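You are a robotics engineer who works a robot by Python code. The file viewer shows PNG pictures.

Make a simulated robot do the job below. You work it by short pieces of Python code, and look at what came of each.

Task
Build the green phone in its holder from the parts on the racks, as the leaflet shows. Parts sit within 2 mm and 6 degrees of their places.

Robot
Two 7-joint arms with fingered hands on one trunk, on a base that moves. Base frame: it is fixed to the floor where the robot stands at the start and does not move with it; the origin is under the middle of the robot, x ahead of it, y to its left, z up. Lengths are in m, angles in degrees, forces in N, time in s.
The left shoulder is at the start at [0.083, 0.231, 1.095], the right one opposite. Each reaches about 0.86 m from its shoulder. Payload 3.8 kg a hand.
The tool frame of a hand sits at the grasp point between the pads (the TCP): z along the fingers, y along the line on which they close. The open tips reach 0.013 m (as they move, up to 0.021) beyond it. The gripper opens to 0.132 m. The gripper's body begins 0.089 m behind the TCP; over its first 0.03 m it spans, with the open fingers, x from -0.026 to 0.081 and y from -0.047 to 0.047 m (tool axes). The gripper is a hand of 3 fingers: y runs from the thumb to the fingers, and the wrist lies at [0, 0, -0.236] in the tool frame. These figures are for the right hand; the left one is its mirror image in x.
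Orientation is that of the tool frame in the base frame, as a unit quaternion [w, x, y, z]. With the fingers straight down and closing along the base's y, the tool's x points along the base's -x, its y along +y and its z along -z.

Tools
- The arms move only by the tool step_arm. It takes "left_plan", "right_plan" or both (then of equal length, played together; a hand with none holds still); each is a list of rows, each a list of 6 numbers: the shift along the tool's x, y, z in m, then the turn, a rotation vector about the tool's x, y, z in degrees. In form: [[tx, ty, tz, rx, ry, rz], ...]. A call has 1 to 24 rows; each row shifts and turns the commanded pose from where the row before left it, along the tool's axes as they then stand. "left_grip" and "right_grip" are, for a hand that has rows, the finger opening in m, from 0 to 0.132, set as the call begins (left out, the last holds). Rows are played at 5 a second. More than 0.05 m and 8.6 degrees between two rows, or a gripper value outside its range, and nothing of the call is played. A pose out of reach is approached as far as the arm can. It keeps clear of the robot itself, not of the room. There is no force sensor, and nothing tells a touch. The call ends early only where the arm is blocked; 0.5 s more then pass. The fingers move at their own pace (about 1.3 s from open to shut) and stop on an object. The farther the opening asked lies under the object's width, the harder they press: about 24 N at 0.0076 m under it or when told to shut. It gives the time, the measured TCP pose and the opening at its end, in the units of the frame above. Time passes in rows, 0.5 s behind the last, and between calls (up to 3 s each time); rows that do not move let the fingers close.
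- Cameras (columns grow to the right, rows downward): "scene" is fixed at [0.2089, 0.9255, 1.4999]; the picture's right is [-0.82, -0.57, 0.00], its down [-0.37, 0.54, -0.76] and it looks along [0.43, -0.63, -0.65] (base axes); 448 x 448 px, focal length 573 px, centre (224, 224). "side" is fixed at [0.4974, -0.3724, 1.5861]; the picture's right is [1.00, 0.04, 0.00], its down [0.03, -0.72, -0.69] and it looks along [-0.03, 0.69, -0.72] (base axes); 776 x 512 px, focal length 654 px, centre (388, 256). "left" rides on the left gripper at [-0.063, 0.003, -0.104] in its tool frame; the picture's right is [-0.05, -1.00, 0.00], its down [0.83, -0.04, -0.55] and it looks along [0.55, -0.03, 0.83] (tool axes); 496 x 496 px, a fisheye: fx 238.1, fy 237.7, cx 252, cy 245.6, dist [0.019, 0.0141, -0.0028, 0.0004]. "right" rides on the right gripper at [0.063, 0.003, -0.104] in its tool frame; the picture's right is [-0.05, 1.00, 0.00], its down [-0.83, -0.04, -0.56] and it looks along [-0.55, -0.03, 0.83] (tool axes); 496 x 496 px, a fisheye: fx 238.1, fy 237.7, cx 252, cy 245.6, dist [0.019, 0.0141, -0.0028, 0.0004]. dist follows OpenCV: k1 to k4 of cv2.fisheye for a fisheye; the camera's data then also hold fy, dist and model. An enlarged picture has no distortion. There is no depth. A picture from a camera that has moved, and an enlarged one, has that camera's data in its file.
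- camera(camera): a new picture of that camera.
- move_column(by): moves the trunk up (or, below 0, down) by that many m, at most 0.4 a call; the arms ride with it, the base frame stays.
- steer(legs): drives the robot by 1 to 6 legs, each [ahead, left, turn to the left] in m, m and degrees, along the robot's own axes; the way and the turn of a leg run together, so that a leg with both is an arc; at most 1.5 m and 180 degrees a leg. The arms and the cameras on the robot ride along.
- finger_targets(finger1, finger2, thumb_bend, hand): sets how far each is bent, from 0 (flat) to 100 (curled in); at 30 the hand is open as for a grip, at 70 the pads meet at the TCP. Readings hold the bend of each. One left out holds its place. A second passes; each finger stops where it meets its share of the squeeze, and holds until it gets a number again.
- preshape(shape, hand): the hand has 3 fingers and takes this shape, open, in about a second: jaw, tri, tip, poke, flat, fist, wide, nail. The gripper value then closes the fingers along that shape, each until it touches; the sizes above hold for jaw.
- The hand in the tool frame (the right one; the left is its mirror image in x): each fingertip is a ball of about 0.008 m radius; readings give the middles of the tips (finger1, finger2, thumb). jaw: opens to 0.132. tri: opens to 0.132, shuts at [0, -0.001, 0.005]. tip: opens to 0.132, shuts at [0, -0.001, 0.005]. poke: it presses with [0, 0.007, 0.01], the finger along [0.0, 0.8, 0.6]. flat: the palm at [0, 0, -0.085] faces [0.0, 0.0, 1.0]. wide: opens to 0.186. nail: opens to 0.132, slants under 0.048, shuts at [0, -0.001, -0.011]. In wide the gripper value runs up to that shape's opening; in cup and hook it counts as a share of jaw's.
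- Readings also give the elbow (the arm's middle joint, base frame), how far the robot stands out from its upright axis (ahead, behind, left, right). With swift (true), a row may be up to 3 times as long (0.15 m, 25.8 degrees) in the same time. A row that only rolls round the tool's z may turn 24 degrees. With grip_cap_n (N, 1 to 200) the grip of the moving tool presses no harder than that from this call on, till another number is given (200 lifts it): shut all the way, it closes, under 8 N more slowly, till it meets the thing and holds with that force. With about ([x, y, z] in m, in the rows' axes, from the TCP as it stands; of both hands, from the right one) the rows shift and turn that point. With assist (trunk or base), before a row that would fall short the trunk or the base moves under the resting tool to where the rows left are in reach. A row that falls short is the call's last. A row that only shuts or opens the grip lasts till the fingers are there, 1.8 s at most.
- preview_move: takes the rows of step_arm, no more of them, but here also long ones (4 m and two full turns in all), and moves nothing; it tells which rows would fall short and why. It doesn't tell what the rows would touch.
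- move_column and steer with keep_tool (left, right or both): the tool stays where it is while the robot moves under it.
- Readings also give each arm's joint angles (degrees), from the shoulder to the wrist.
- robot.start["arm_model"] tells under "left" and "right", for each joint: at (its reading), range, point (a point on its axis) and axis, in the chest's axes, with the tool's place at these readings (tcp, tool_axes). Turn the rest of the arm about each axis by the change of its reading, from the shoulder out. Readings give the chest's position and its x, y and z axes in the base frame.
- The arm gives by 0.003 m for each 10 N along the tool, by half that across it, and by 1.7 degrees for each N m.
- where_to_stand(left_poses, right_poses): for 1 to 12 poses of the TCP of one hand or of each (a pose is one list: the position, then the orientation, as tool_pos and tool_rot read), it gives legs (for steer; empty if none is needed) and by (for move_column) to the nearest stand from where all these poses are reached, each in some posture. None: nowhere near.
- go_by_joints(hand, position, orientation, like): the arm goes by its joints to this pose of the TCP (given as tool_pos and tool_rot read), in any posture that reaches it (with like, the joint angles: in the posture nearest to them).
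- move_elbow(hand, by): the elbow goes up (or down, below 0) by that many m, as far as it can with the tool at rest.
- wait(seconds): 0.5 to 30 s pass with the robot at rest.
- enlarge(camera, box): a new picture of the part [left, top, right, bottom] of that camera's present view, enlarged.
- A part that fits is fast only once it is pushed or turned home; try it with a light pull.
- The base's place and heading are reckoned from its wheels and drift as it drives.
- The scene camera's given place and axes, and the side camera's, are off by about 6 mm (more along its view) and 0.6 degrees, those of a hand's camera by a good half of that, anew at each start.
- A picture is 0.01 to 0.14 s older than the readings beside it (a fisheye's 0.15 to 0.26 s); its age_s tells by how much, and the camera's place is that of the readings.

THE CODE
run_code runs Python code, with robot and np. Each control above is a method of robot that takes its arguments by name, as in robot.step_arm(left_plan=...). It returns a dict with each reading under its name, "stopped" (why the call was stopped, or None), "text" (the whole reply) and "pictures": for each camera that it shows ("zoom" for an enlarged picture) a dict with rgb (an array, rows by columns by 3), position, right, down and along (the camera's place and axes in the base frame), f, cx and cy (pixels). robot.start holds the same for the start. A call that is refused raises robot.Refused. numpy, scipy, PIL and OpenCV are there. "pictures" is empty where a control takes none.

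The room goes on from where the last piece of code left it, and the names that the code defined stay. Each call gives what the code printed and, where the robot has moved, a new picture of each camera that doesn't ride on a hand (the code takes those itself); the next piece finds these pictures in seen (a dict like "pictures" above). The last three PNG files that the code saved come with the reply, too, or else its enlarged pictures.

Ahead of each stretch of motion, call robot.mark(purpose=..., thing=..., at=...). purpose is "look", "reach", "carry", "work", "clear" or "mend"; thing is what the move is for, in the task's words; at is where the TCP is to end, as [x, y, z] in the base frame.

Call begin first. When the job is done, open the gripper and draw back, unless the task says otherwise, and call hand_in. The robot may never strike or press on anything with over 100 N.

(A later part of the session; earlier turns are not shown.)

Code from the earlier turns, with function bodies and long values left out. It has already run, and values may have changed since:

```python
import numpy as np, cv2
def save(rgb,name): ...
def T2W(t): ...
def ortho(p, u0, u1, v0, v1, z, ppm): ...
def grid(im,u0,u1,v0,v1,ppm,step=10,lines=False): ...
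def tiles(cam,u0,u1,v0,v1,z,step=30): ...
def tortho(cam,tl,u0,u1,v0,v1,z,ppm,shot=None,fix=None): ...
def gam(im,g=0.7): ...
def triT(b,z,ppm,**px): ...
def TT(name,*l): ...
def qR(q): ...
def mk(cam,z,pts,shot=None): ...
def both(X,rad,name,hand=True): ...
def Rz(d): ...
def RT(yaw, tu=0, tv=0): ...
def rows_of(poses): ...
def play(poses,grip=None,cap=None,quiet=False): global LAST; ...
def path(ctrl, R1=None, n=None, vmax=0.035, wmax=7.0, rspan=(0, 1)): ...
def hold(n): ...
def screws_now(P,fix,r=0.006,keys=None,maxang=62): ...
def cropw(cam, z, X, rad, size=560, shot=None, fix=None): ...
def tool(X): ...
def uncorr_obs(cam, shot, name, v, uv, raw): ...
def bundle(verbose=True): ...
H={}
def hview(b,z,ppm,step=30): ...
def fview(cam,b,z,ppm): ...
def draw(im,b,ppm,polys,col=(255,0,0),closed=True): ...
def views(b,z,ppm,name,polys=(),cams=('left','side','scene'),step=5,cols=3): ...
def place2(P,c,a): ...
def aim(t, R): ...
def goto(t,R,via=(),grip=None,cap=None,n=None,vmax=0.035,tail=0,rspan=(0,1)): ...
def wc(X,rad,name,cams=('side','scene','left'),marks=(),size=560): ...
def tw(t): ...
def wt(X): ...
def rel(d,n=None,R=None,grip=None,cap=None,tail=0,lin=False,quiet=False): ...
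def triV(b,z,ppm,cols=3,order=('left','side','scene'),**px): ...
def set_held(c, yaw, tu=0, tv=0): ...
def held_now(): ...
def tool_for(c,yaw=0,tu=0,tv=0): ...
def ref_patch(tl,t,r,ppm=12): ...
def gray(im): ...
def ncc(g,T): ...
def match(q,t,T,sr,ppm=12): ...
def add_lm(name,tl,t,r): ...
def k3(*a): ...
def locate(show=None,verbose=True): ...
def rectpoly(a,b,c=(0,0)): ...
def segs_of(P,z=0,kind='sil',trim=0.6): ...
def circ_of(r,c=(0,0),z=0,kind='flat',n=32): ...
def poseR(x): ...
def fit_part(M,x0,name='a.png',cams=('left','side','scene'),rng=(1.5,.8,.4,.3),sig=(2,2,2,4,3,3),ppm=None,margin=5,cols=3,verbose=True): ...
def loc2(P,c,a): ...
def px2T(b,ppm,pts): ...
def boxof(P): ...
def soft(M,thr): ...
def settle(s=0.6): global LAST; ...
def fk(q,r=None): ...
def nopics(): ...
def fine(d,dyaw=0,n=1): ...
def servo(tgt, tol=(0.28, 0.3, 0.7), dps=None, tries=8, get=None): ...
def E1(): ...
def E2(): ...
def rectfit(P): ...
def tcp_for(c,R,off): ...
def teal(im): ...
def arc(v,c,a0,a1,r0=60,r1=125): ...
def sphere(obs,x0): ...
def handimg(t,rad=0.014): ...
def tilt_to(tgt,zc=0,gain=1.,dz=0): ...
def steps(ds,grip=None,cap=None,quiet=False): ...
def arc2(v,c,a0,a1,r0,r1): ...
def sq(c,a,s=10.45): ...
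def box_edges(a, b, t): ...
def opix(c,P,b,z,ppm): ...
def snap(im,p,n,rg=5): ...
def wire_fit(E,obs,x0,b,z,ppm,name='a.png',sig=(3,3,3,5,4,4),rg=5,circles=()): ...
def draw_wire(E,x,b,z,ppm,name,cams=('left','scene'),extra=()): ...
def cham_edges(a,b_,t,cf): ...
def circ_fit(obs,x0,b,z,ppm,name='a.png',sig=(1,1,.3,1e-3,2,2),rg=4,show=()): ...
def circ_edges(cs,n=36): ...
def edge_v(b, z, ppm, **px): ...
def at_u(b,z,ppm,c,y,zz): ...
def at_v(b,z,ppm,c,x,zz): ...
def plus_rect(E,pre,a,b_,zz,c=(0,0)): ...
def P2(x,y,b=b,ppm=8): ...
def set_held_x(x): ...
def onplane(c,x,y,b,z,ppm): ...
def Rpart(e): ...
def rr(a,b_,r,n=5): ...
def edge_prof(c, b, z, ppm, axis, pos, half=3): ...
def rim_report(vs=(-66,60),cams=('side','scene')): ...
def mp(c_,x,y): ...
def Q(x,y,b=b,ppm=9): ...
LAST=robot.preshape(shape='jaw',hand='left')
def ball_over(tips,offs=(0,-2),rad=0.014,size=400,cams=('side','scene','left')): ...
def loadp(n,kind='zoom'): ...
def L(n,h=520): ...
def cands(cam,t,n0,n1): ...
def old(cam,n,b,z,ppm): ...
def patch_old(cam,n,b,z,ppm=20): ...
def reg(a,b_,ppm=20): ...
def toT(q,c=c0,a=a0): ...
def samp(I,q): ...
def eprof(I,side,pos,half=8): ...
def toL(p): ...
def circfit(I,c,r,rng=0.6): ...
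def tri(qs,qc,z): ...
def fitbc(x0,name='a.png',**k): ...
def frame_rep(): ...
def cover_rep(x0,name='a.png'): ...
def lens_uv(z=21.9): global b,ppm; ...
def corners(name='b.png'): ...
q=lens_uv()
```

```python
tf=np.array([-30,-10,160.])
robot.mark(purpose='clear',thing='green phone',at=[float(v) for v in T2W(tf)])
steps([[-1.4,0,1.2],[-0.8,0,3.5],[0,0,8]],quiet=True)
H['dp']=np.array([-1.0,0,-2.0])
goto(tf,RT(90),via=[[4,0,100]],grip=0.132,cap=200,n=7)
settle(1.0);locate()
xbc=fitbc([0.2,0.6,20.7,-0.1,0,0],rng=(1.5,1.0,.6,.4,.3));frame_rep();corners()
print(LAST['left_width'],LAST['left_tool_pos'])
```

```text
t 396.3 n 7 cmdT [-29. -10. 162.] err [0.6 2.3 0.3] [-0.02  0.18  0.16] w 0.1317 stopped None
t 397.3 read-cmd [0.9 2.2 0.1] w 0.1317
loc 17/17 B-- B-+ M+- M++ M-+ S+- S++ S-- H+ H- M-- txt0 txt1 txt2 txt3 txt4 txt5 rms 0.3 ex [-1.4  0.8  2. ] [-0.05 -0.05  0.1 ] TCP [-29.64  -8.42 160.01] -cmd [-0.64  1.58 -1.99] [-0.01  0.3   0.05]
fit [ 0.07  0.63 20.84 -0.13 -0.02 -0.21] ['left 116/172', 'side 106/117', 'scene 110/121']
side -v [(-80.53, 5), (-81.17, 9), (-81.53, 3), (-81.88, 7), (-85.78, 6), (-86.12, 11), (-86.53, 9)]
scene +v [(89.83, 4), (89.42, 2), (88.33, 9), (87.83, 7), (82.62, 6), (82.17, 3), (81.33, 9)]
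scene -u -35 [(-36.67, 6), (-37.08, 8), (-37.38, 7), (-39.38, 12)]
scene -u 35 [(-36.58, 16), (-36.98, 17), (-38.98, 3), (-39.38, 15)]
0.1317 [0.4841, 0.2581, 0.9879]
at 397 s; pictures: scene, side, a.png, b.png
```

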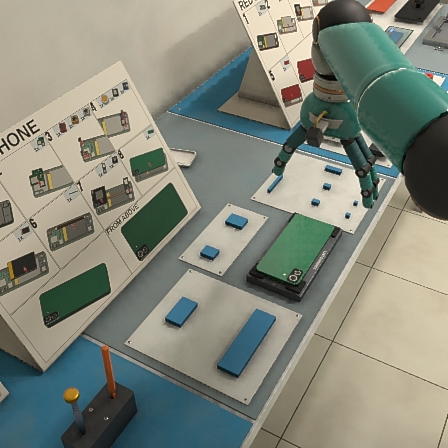

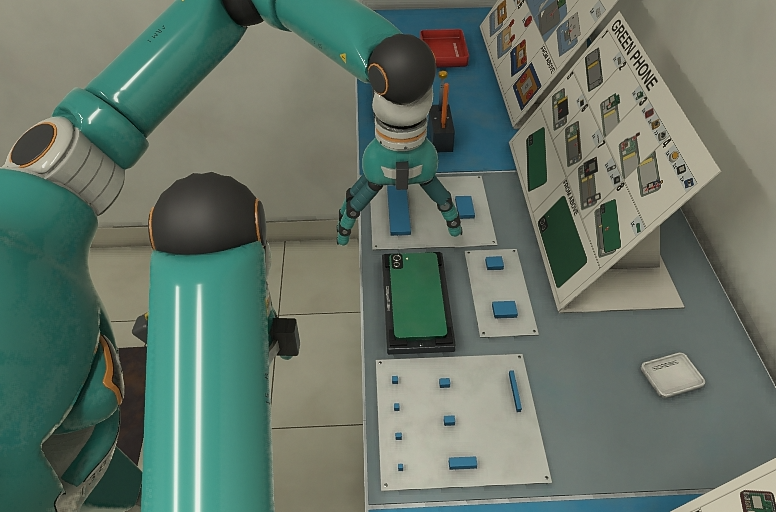

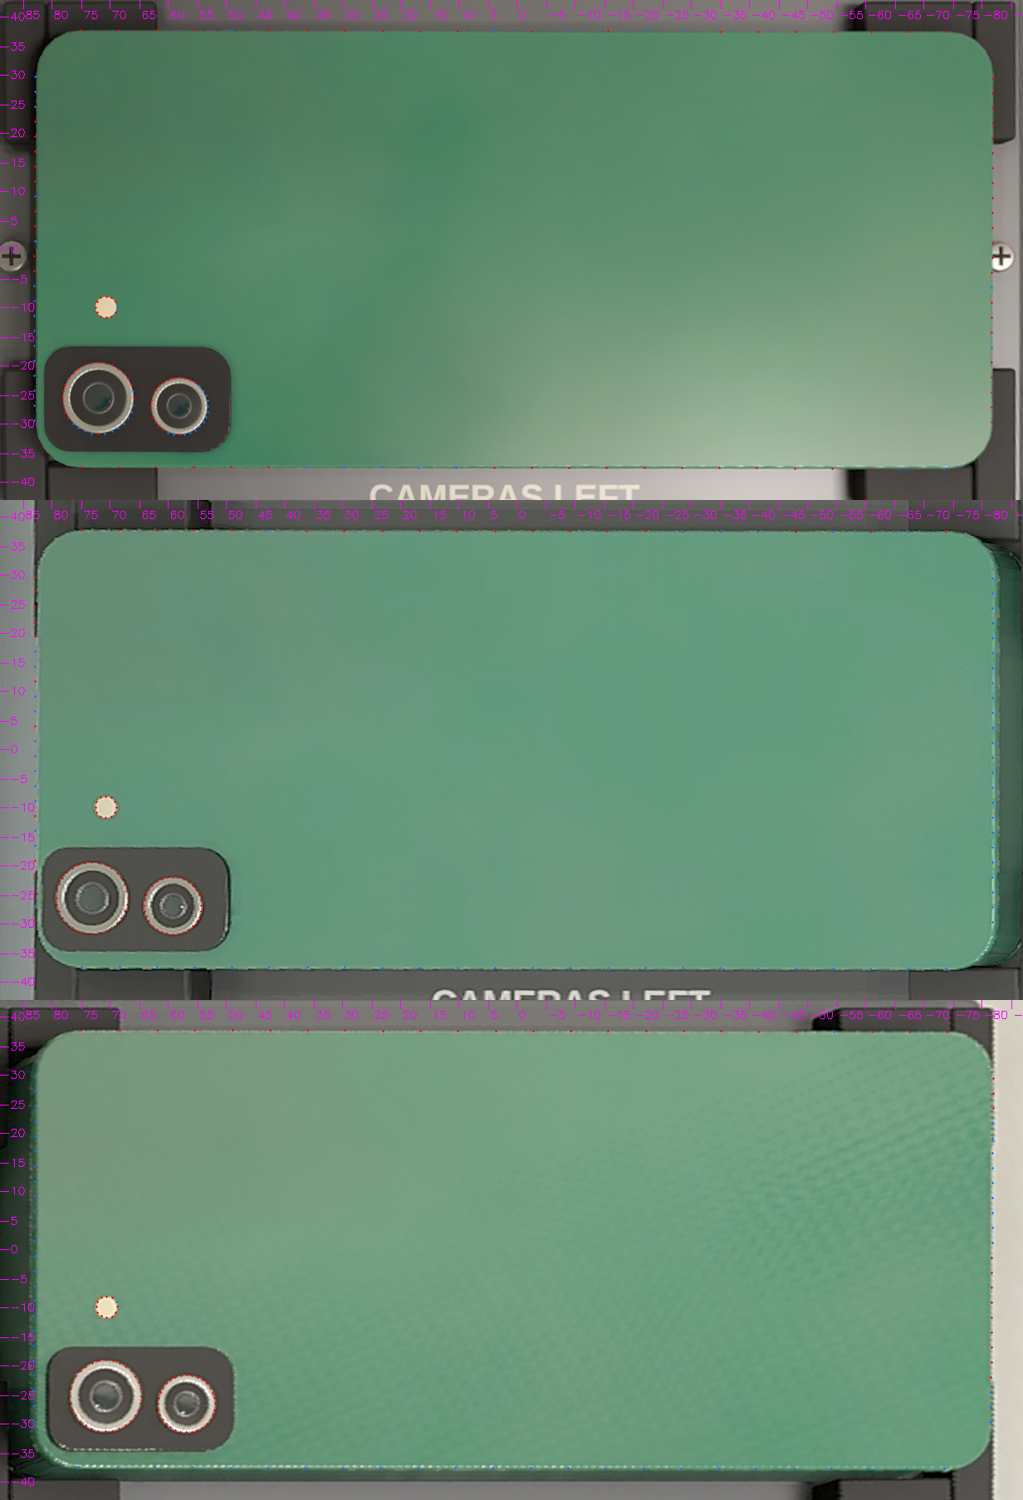

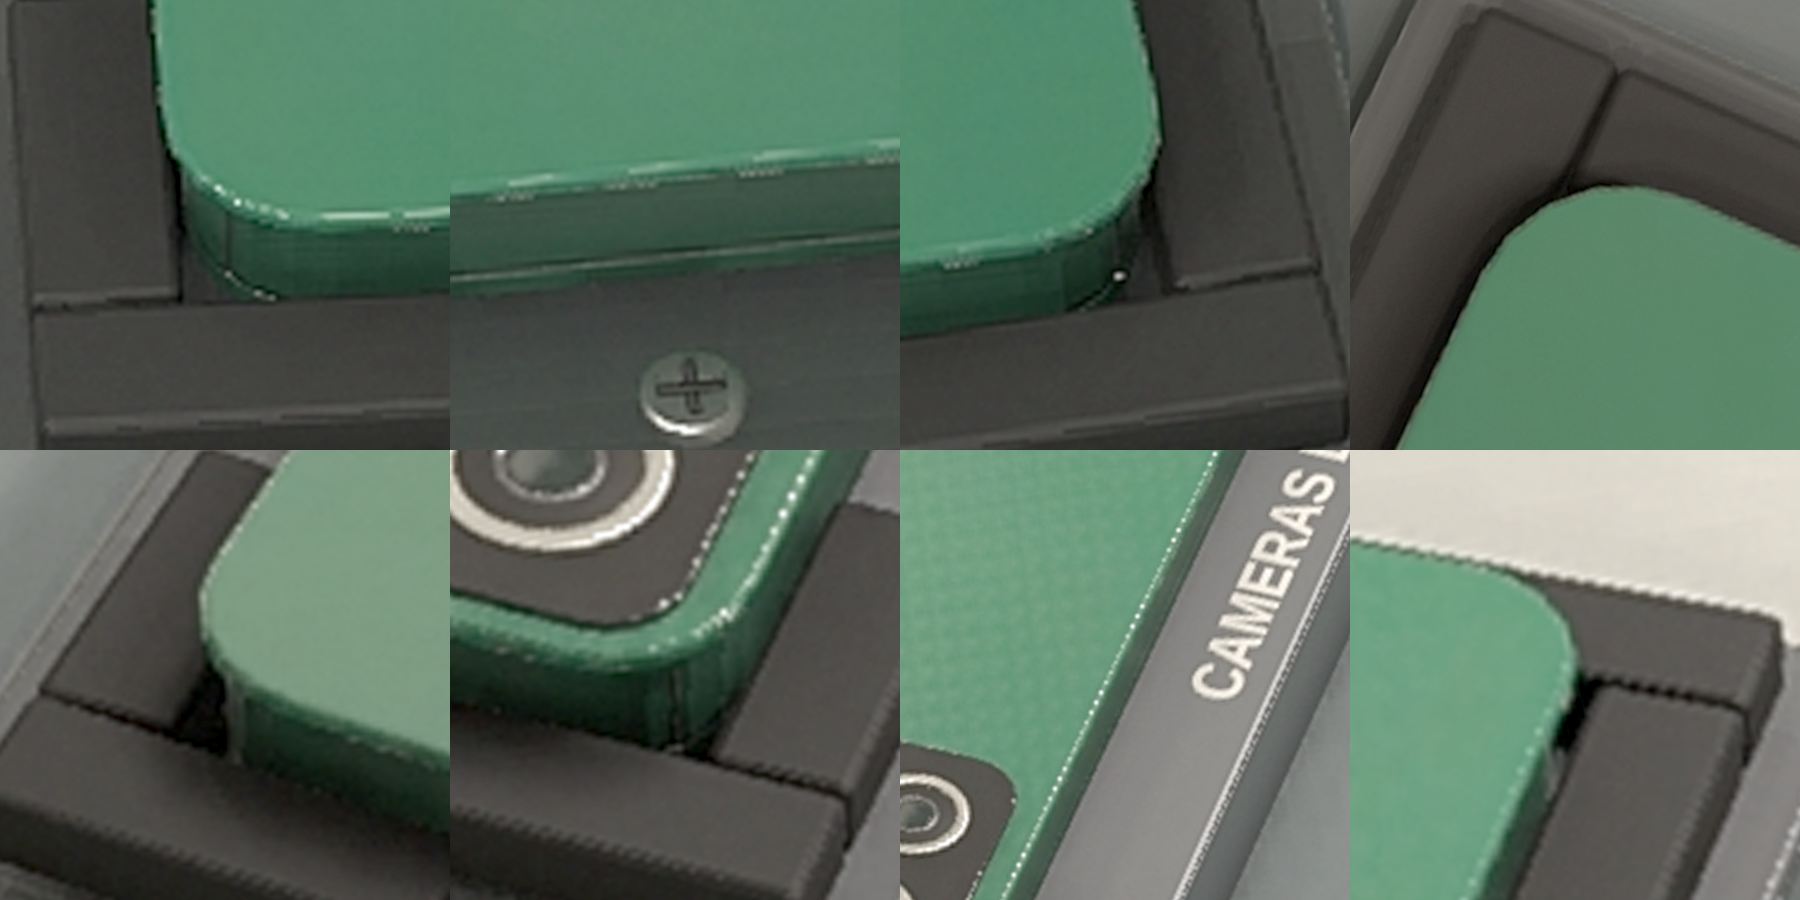

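```python
out=[]
for c_ in('scene','side'):
    a=robot.start['pictures'][c_]['rgb'];n_=robot.camera(camera=c_)['pictures'][c_]['rgb']
    d=np.abs(cv2.GaussianBlur(a,(0,0),1).astype(int)-cv2.GaussianBlur(n_,(0,0),1).astype(int)).max(2);d=np.clip(d*4,0,255).astype(np.uint8)
    im=np.hstack([a,n_,np.dstack([d]*3)]);out.append(cv2.resize(im,(1800,int(im.shape[0]*1800/im.shape[1])),interpolation=cv2.INTER_AREA))
save(np.vstack(out),'a.png')
```

```text
at 397 s; pictures: a.png
```

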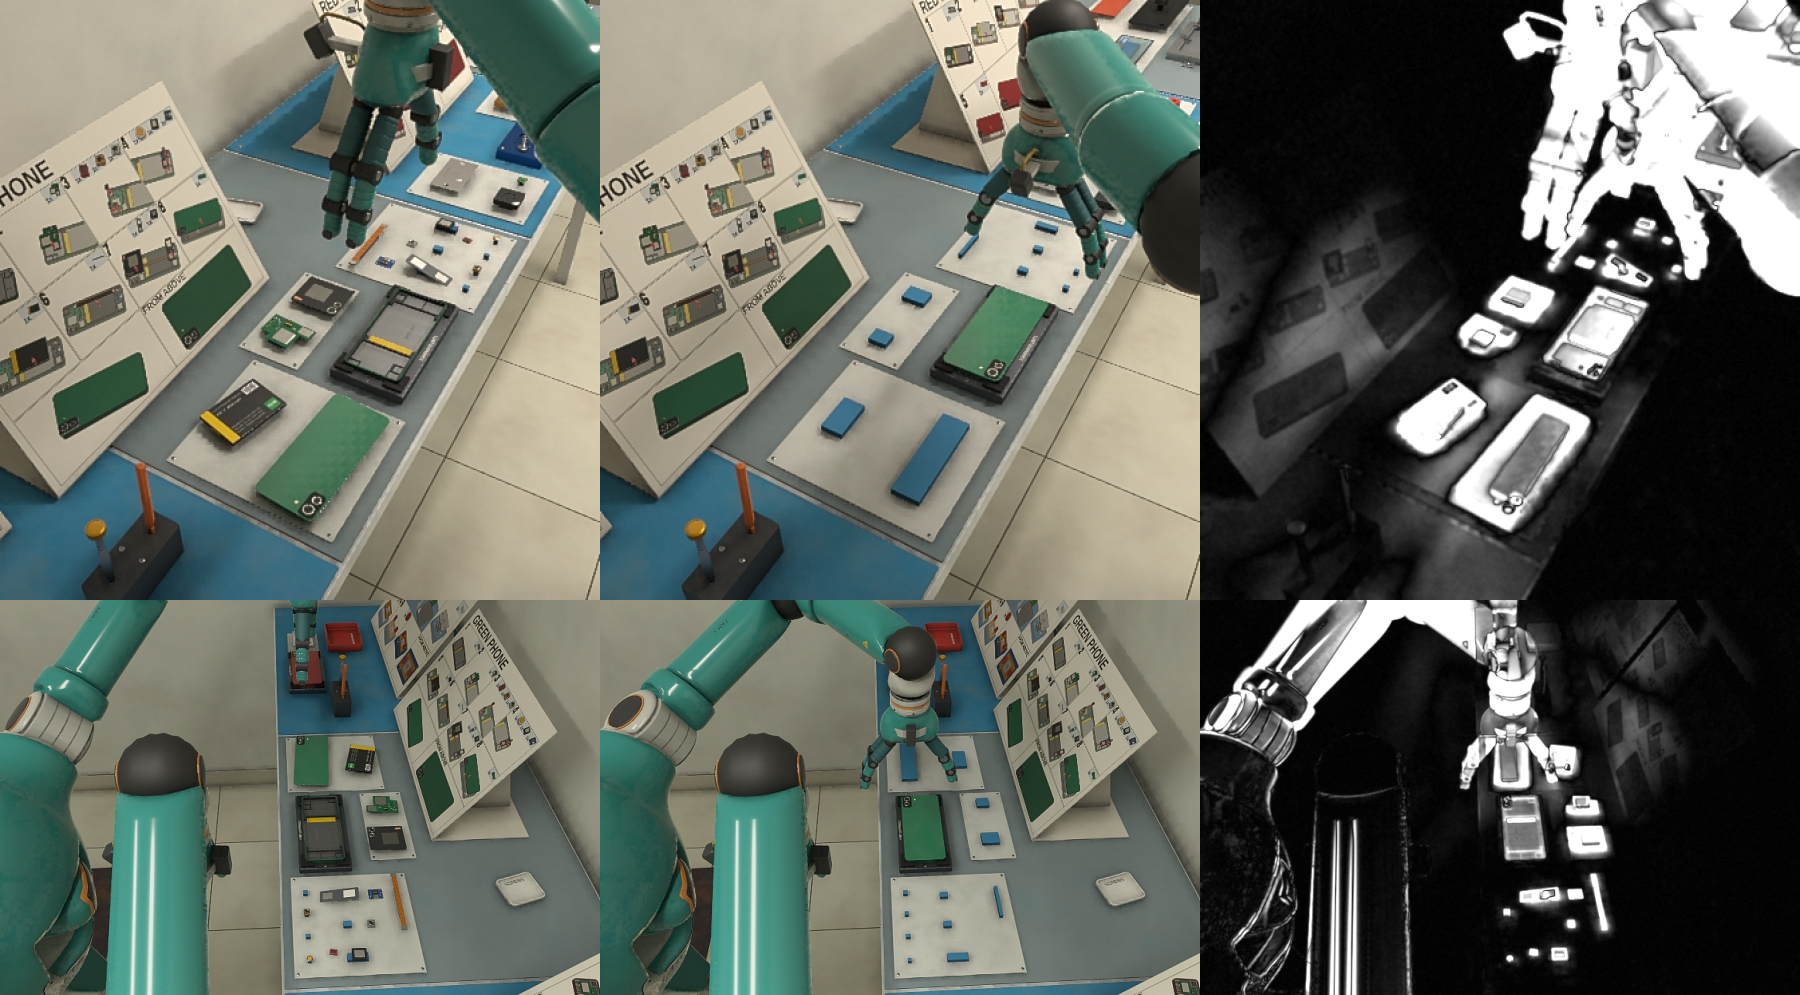

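Request:
hand_in()

```text
Handed in.
```

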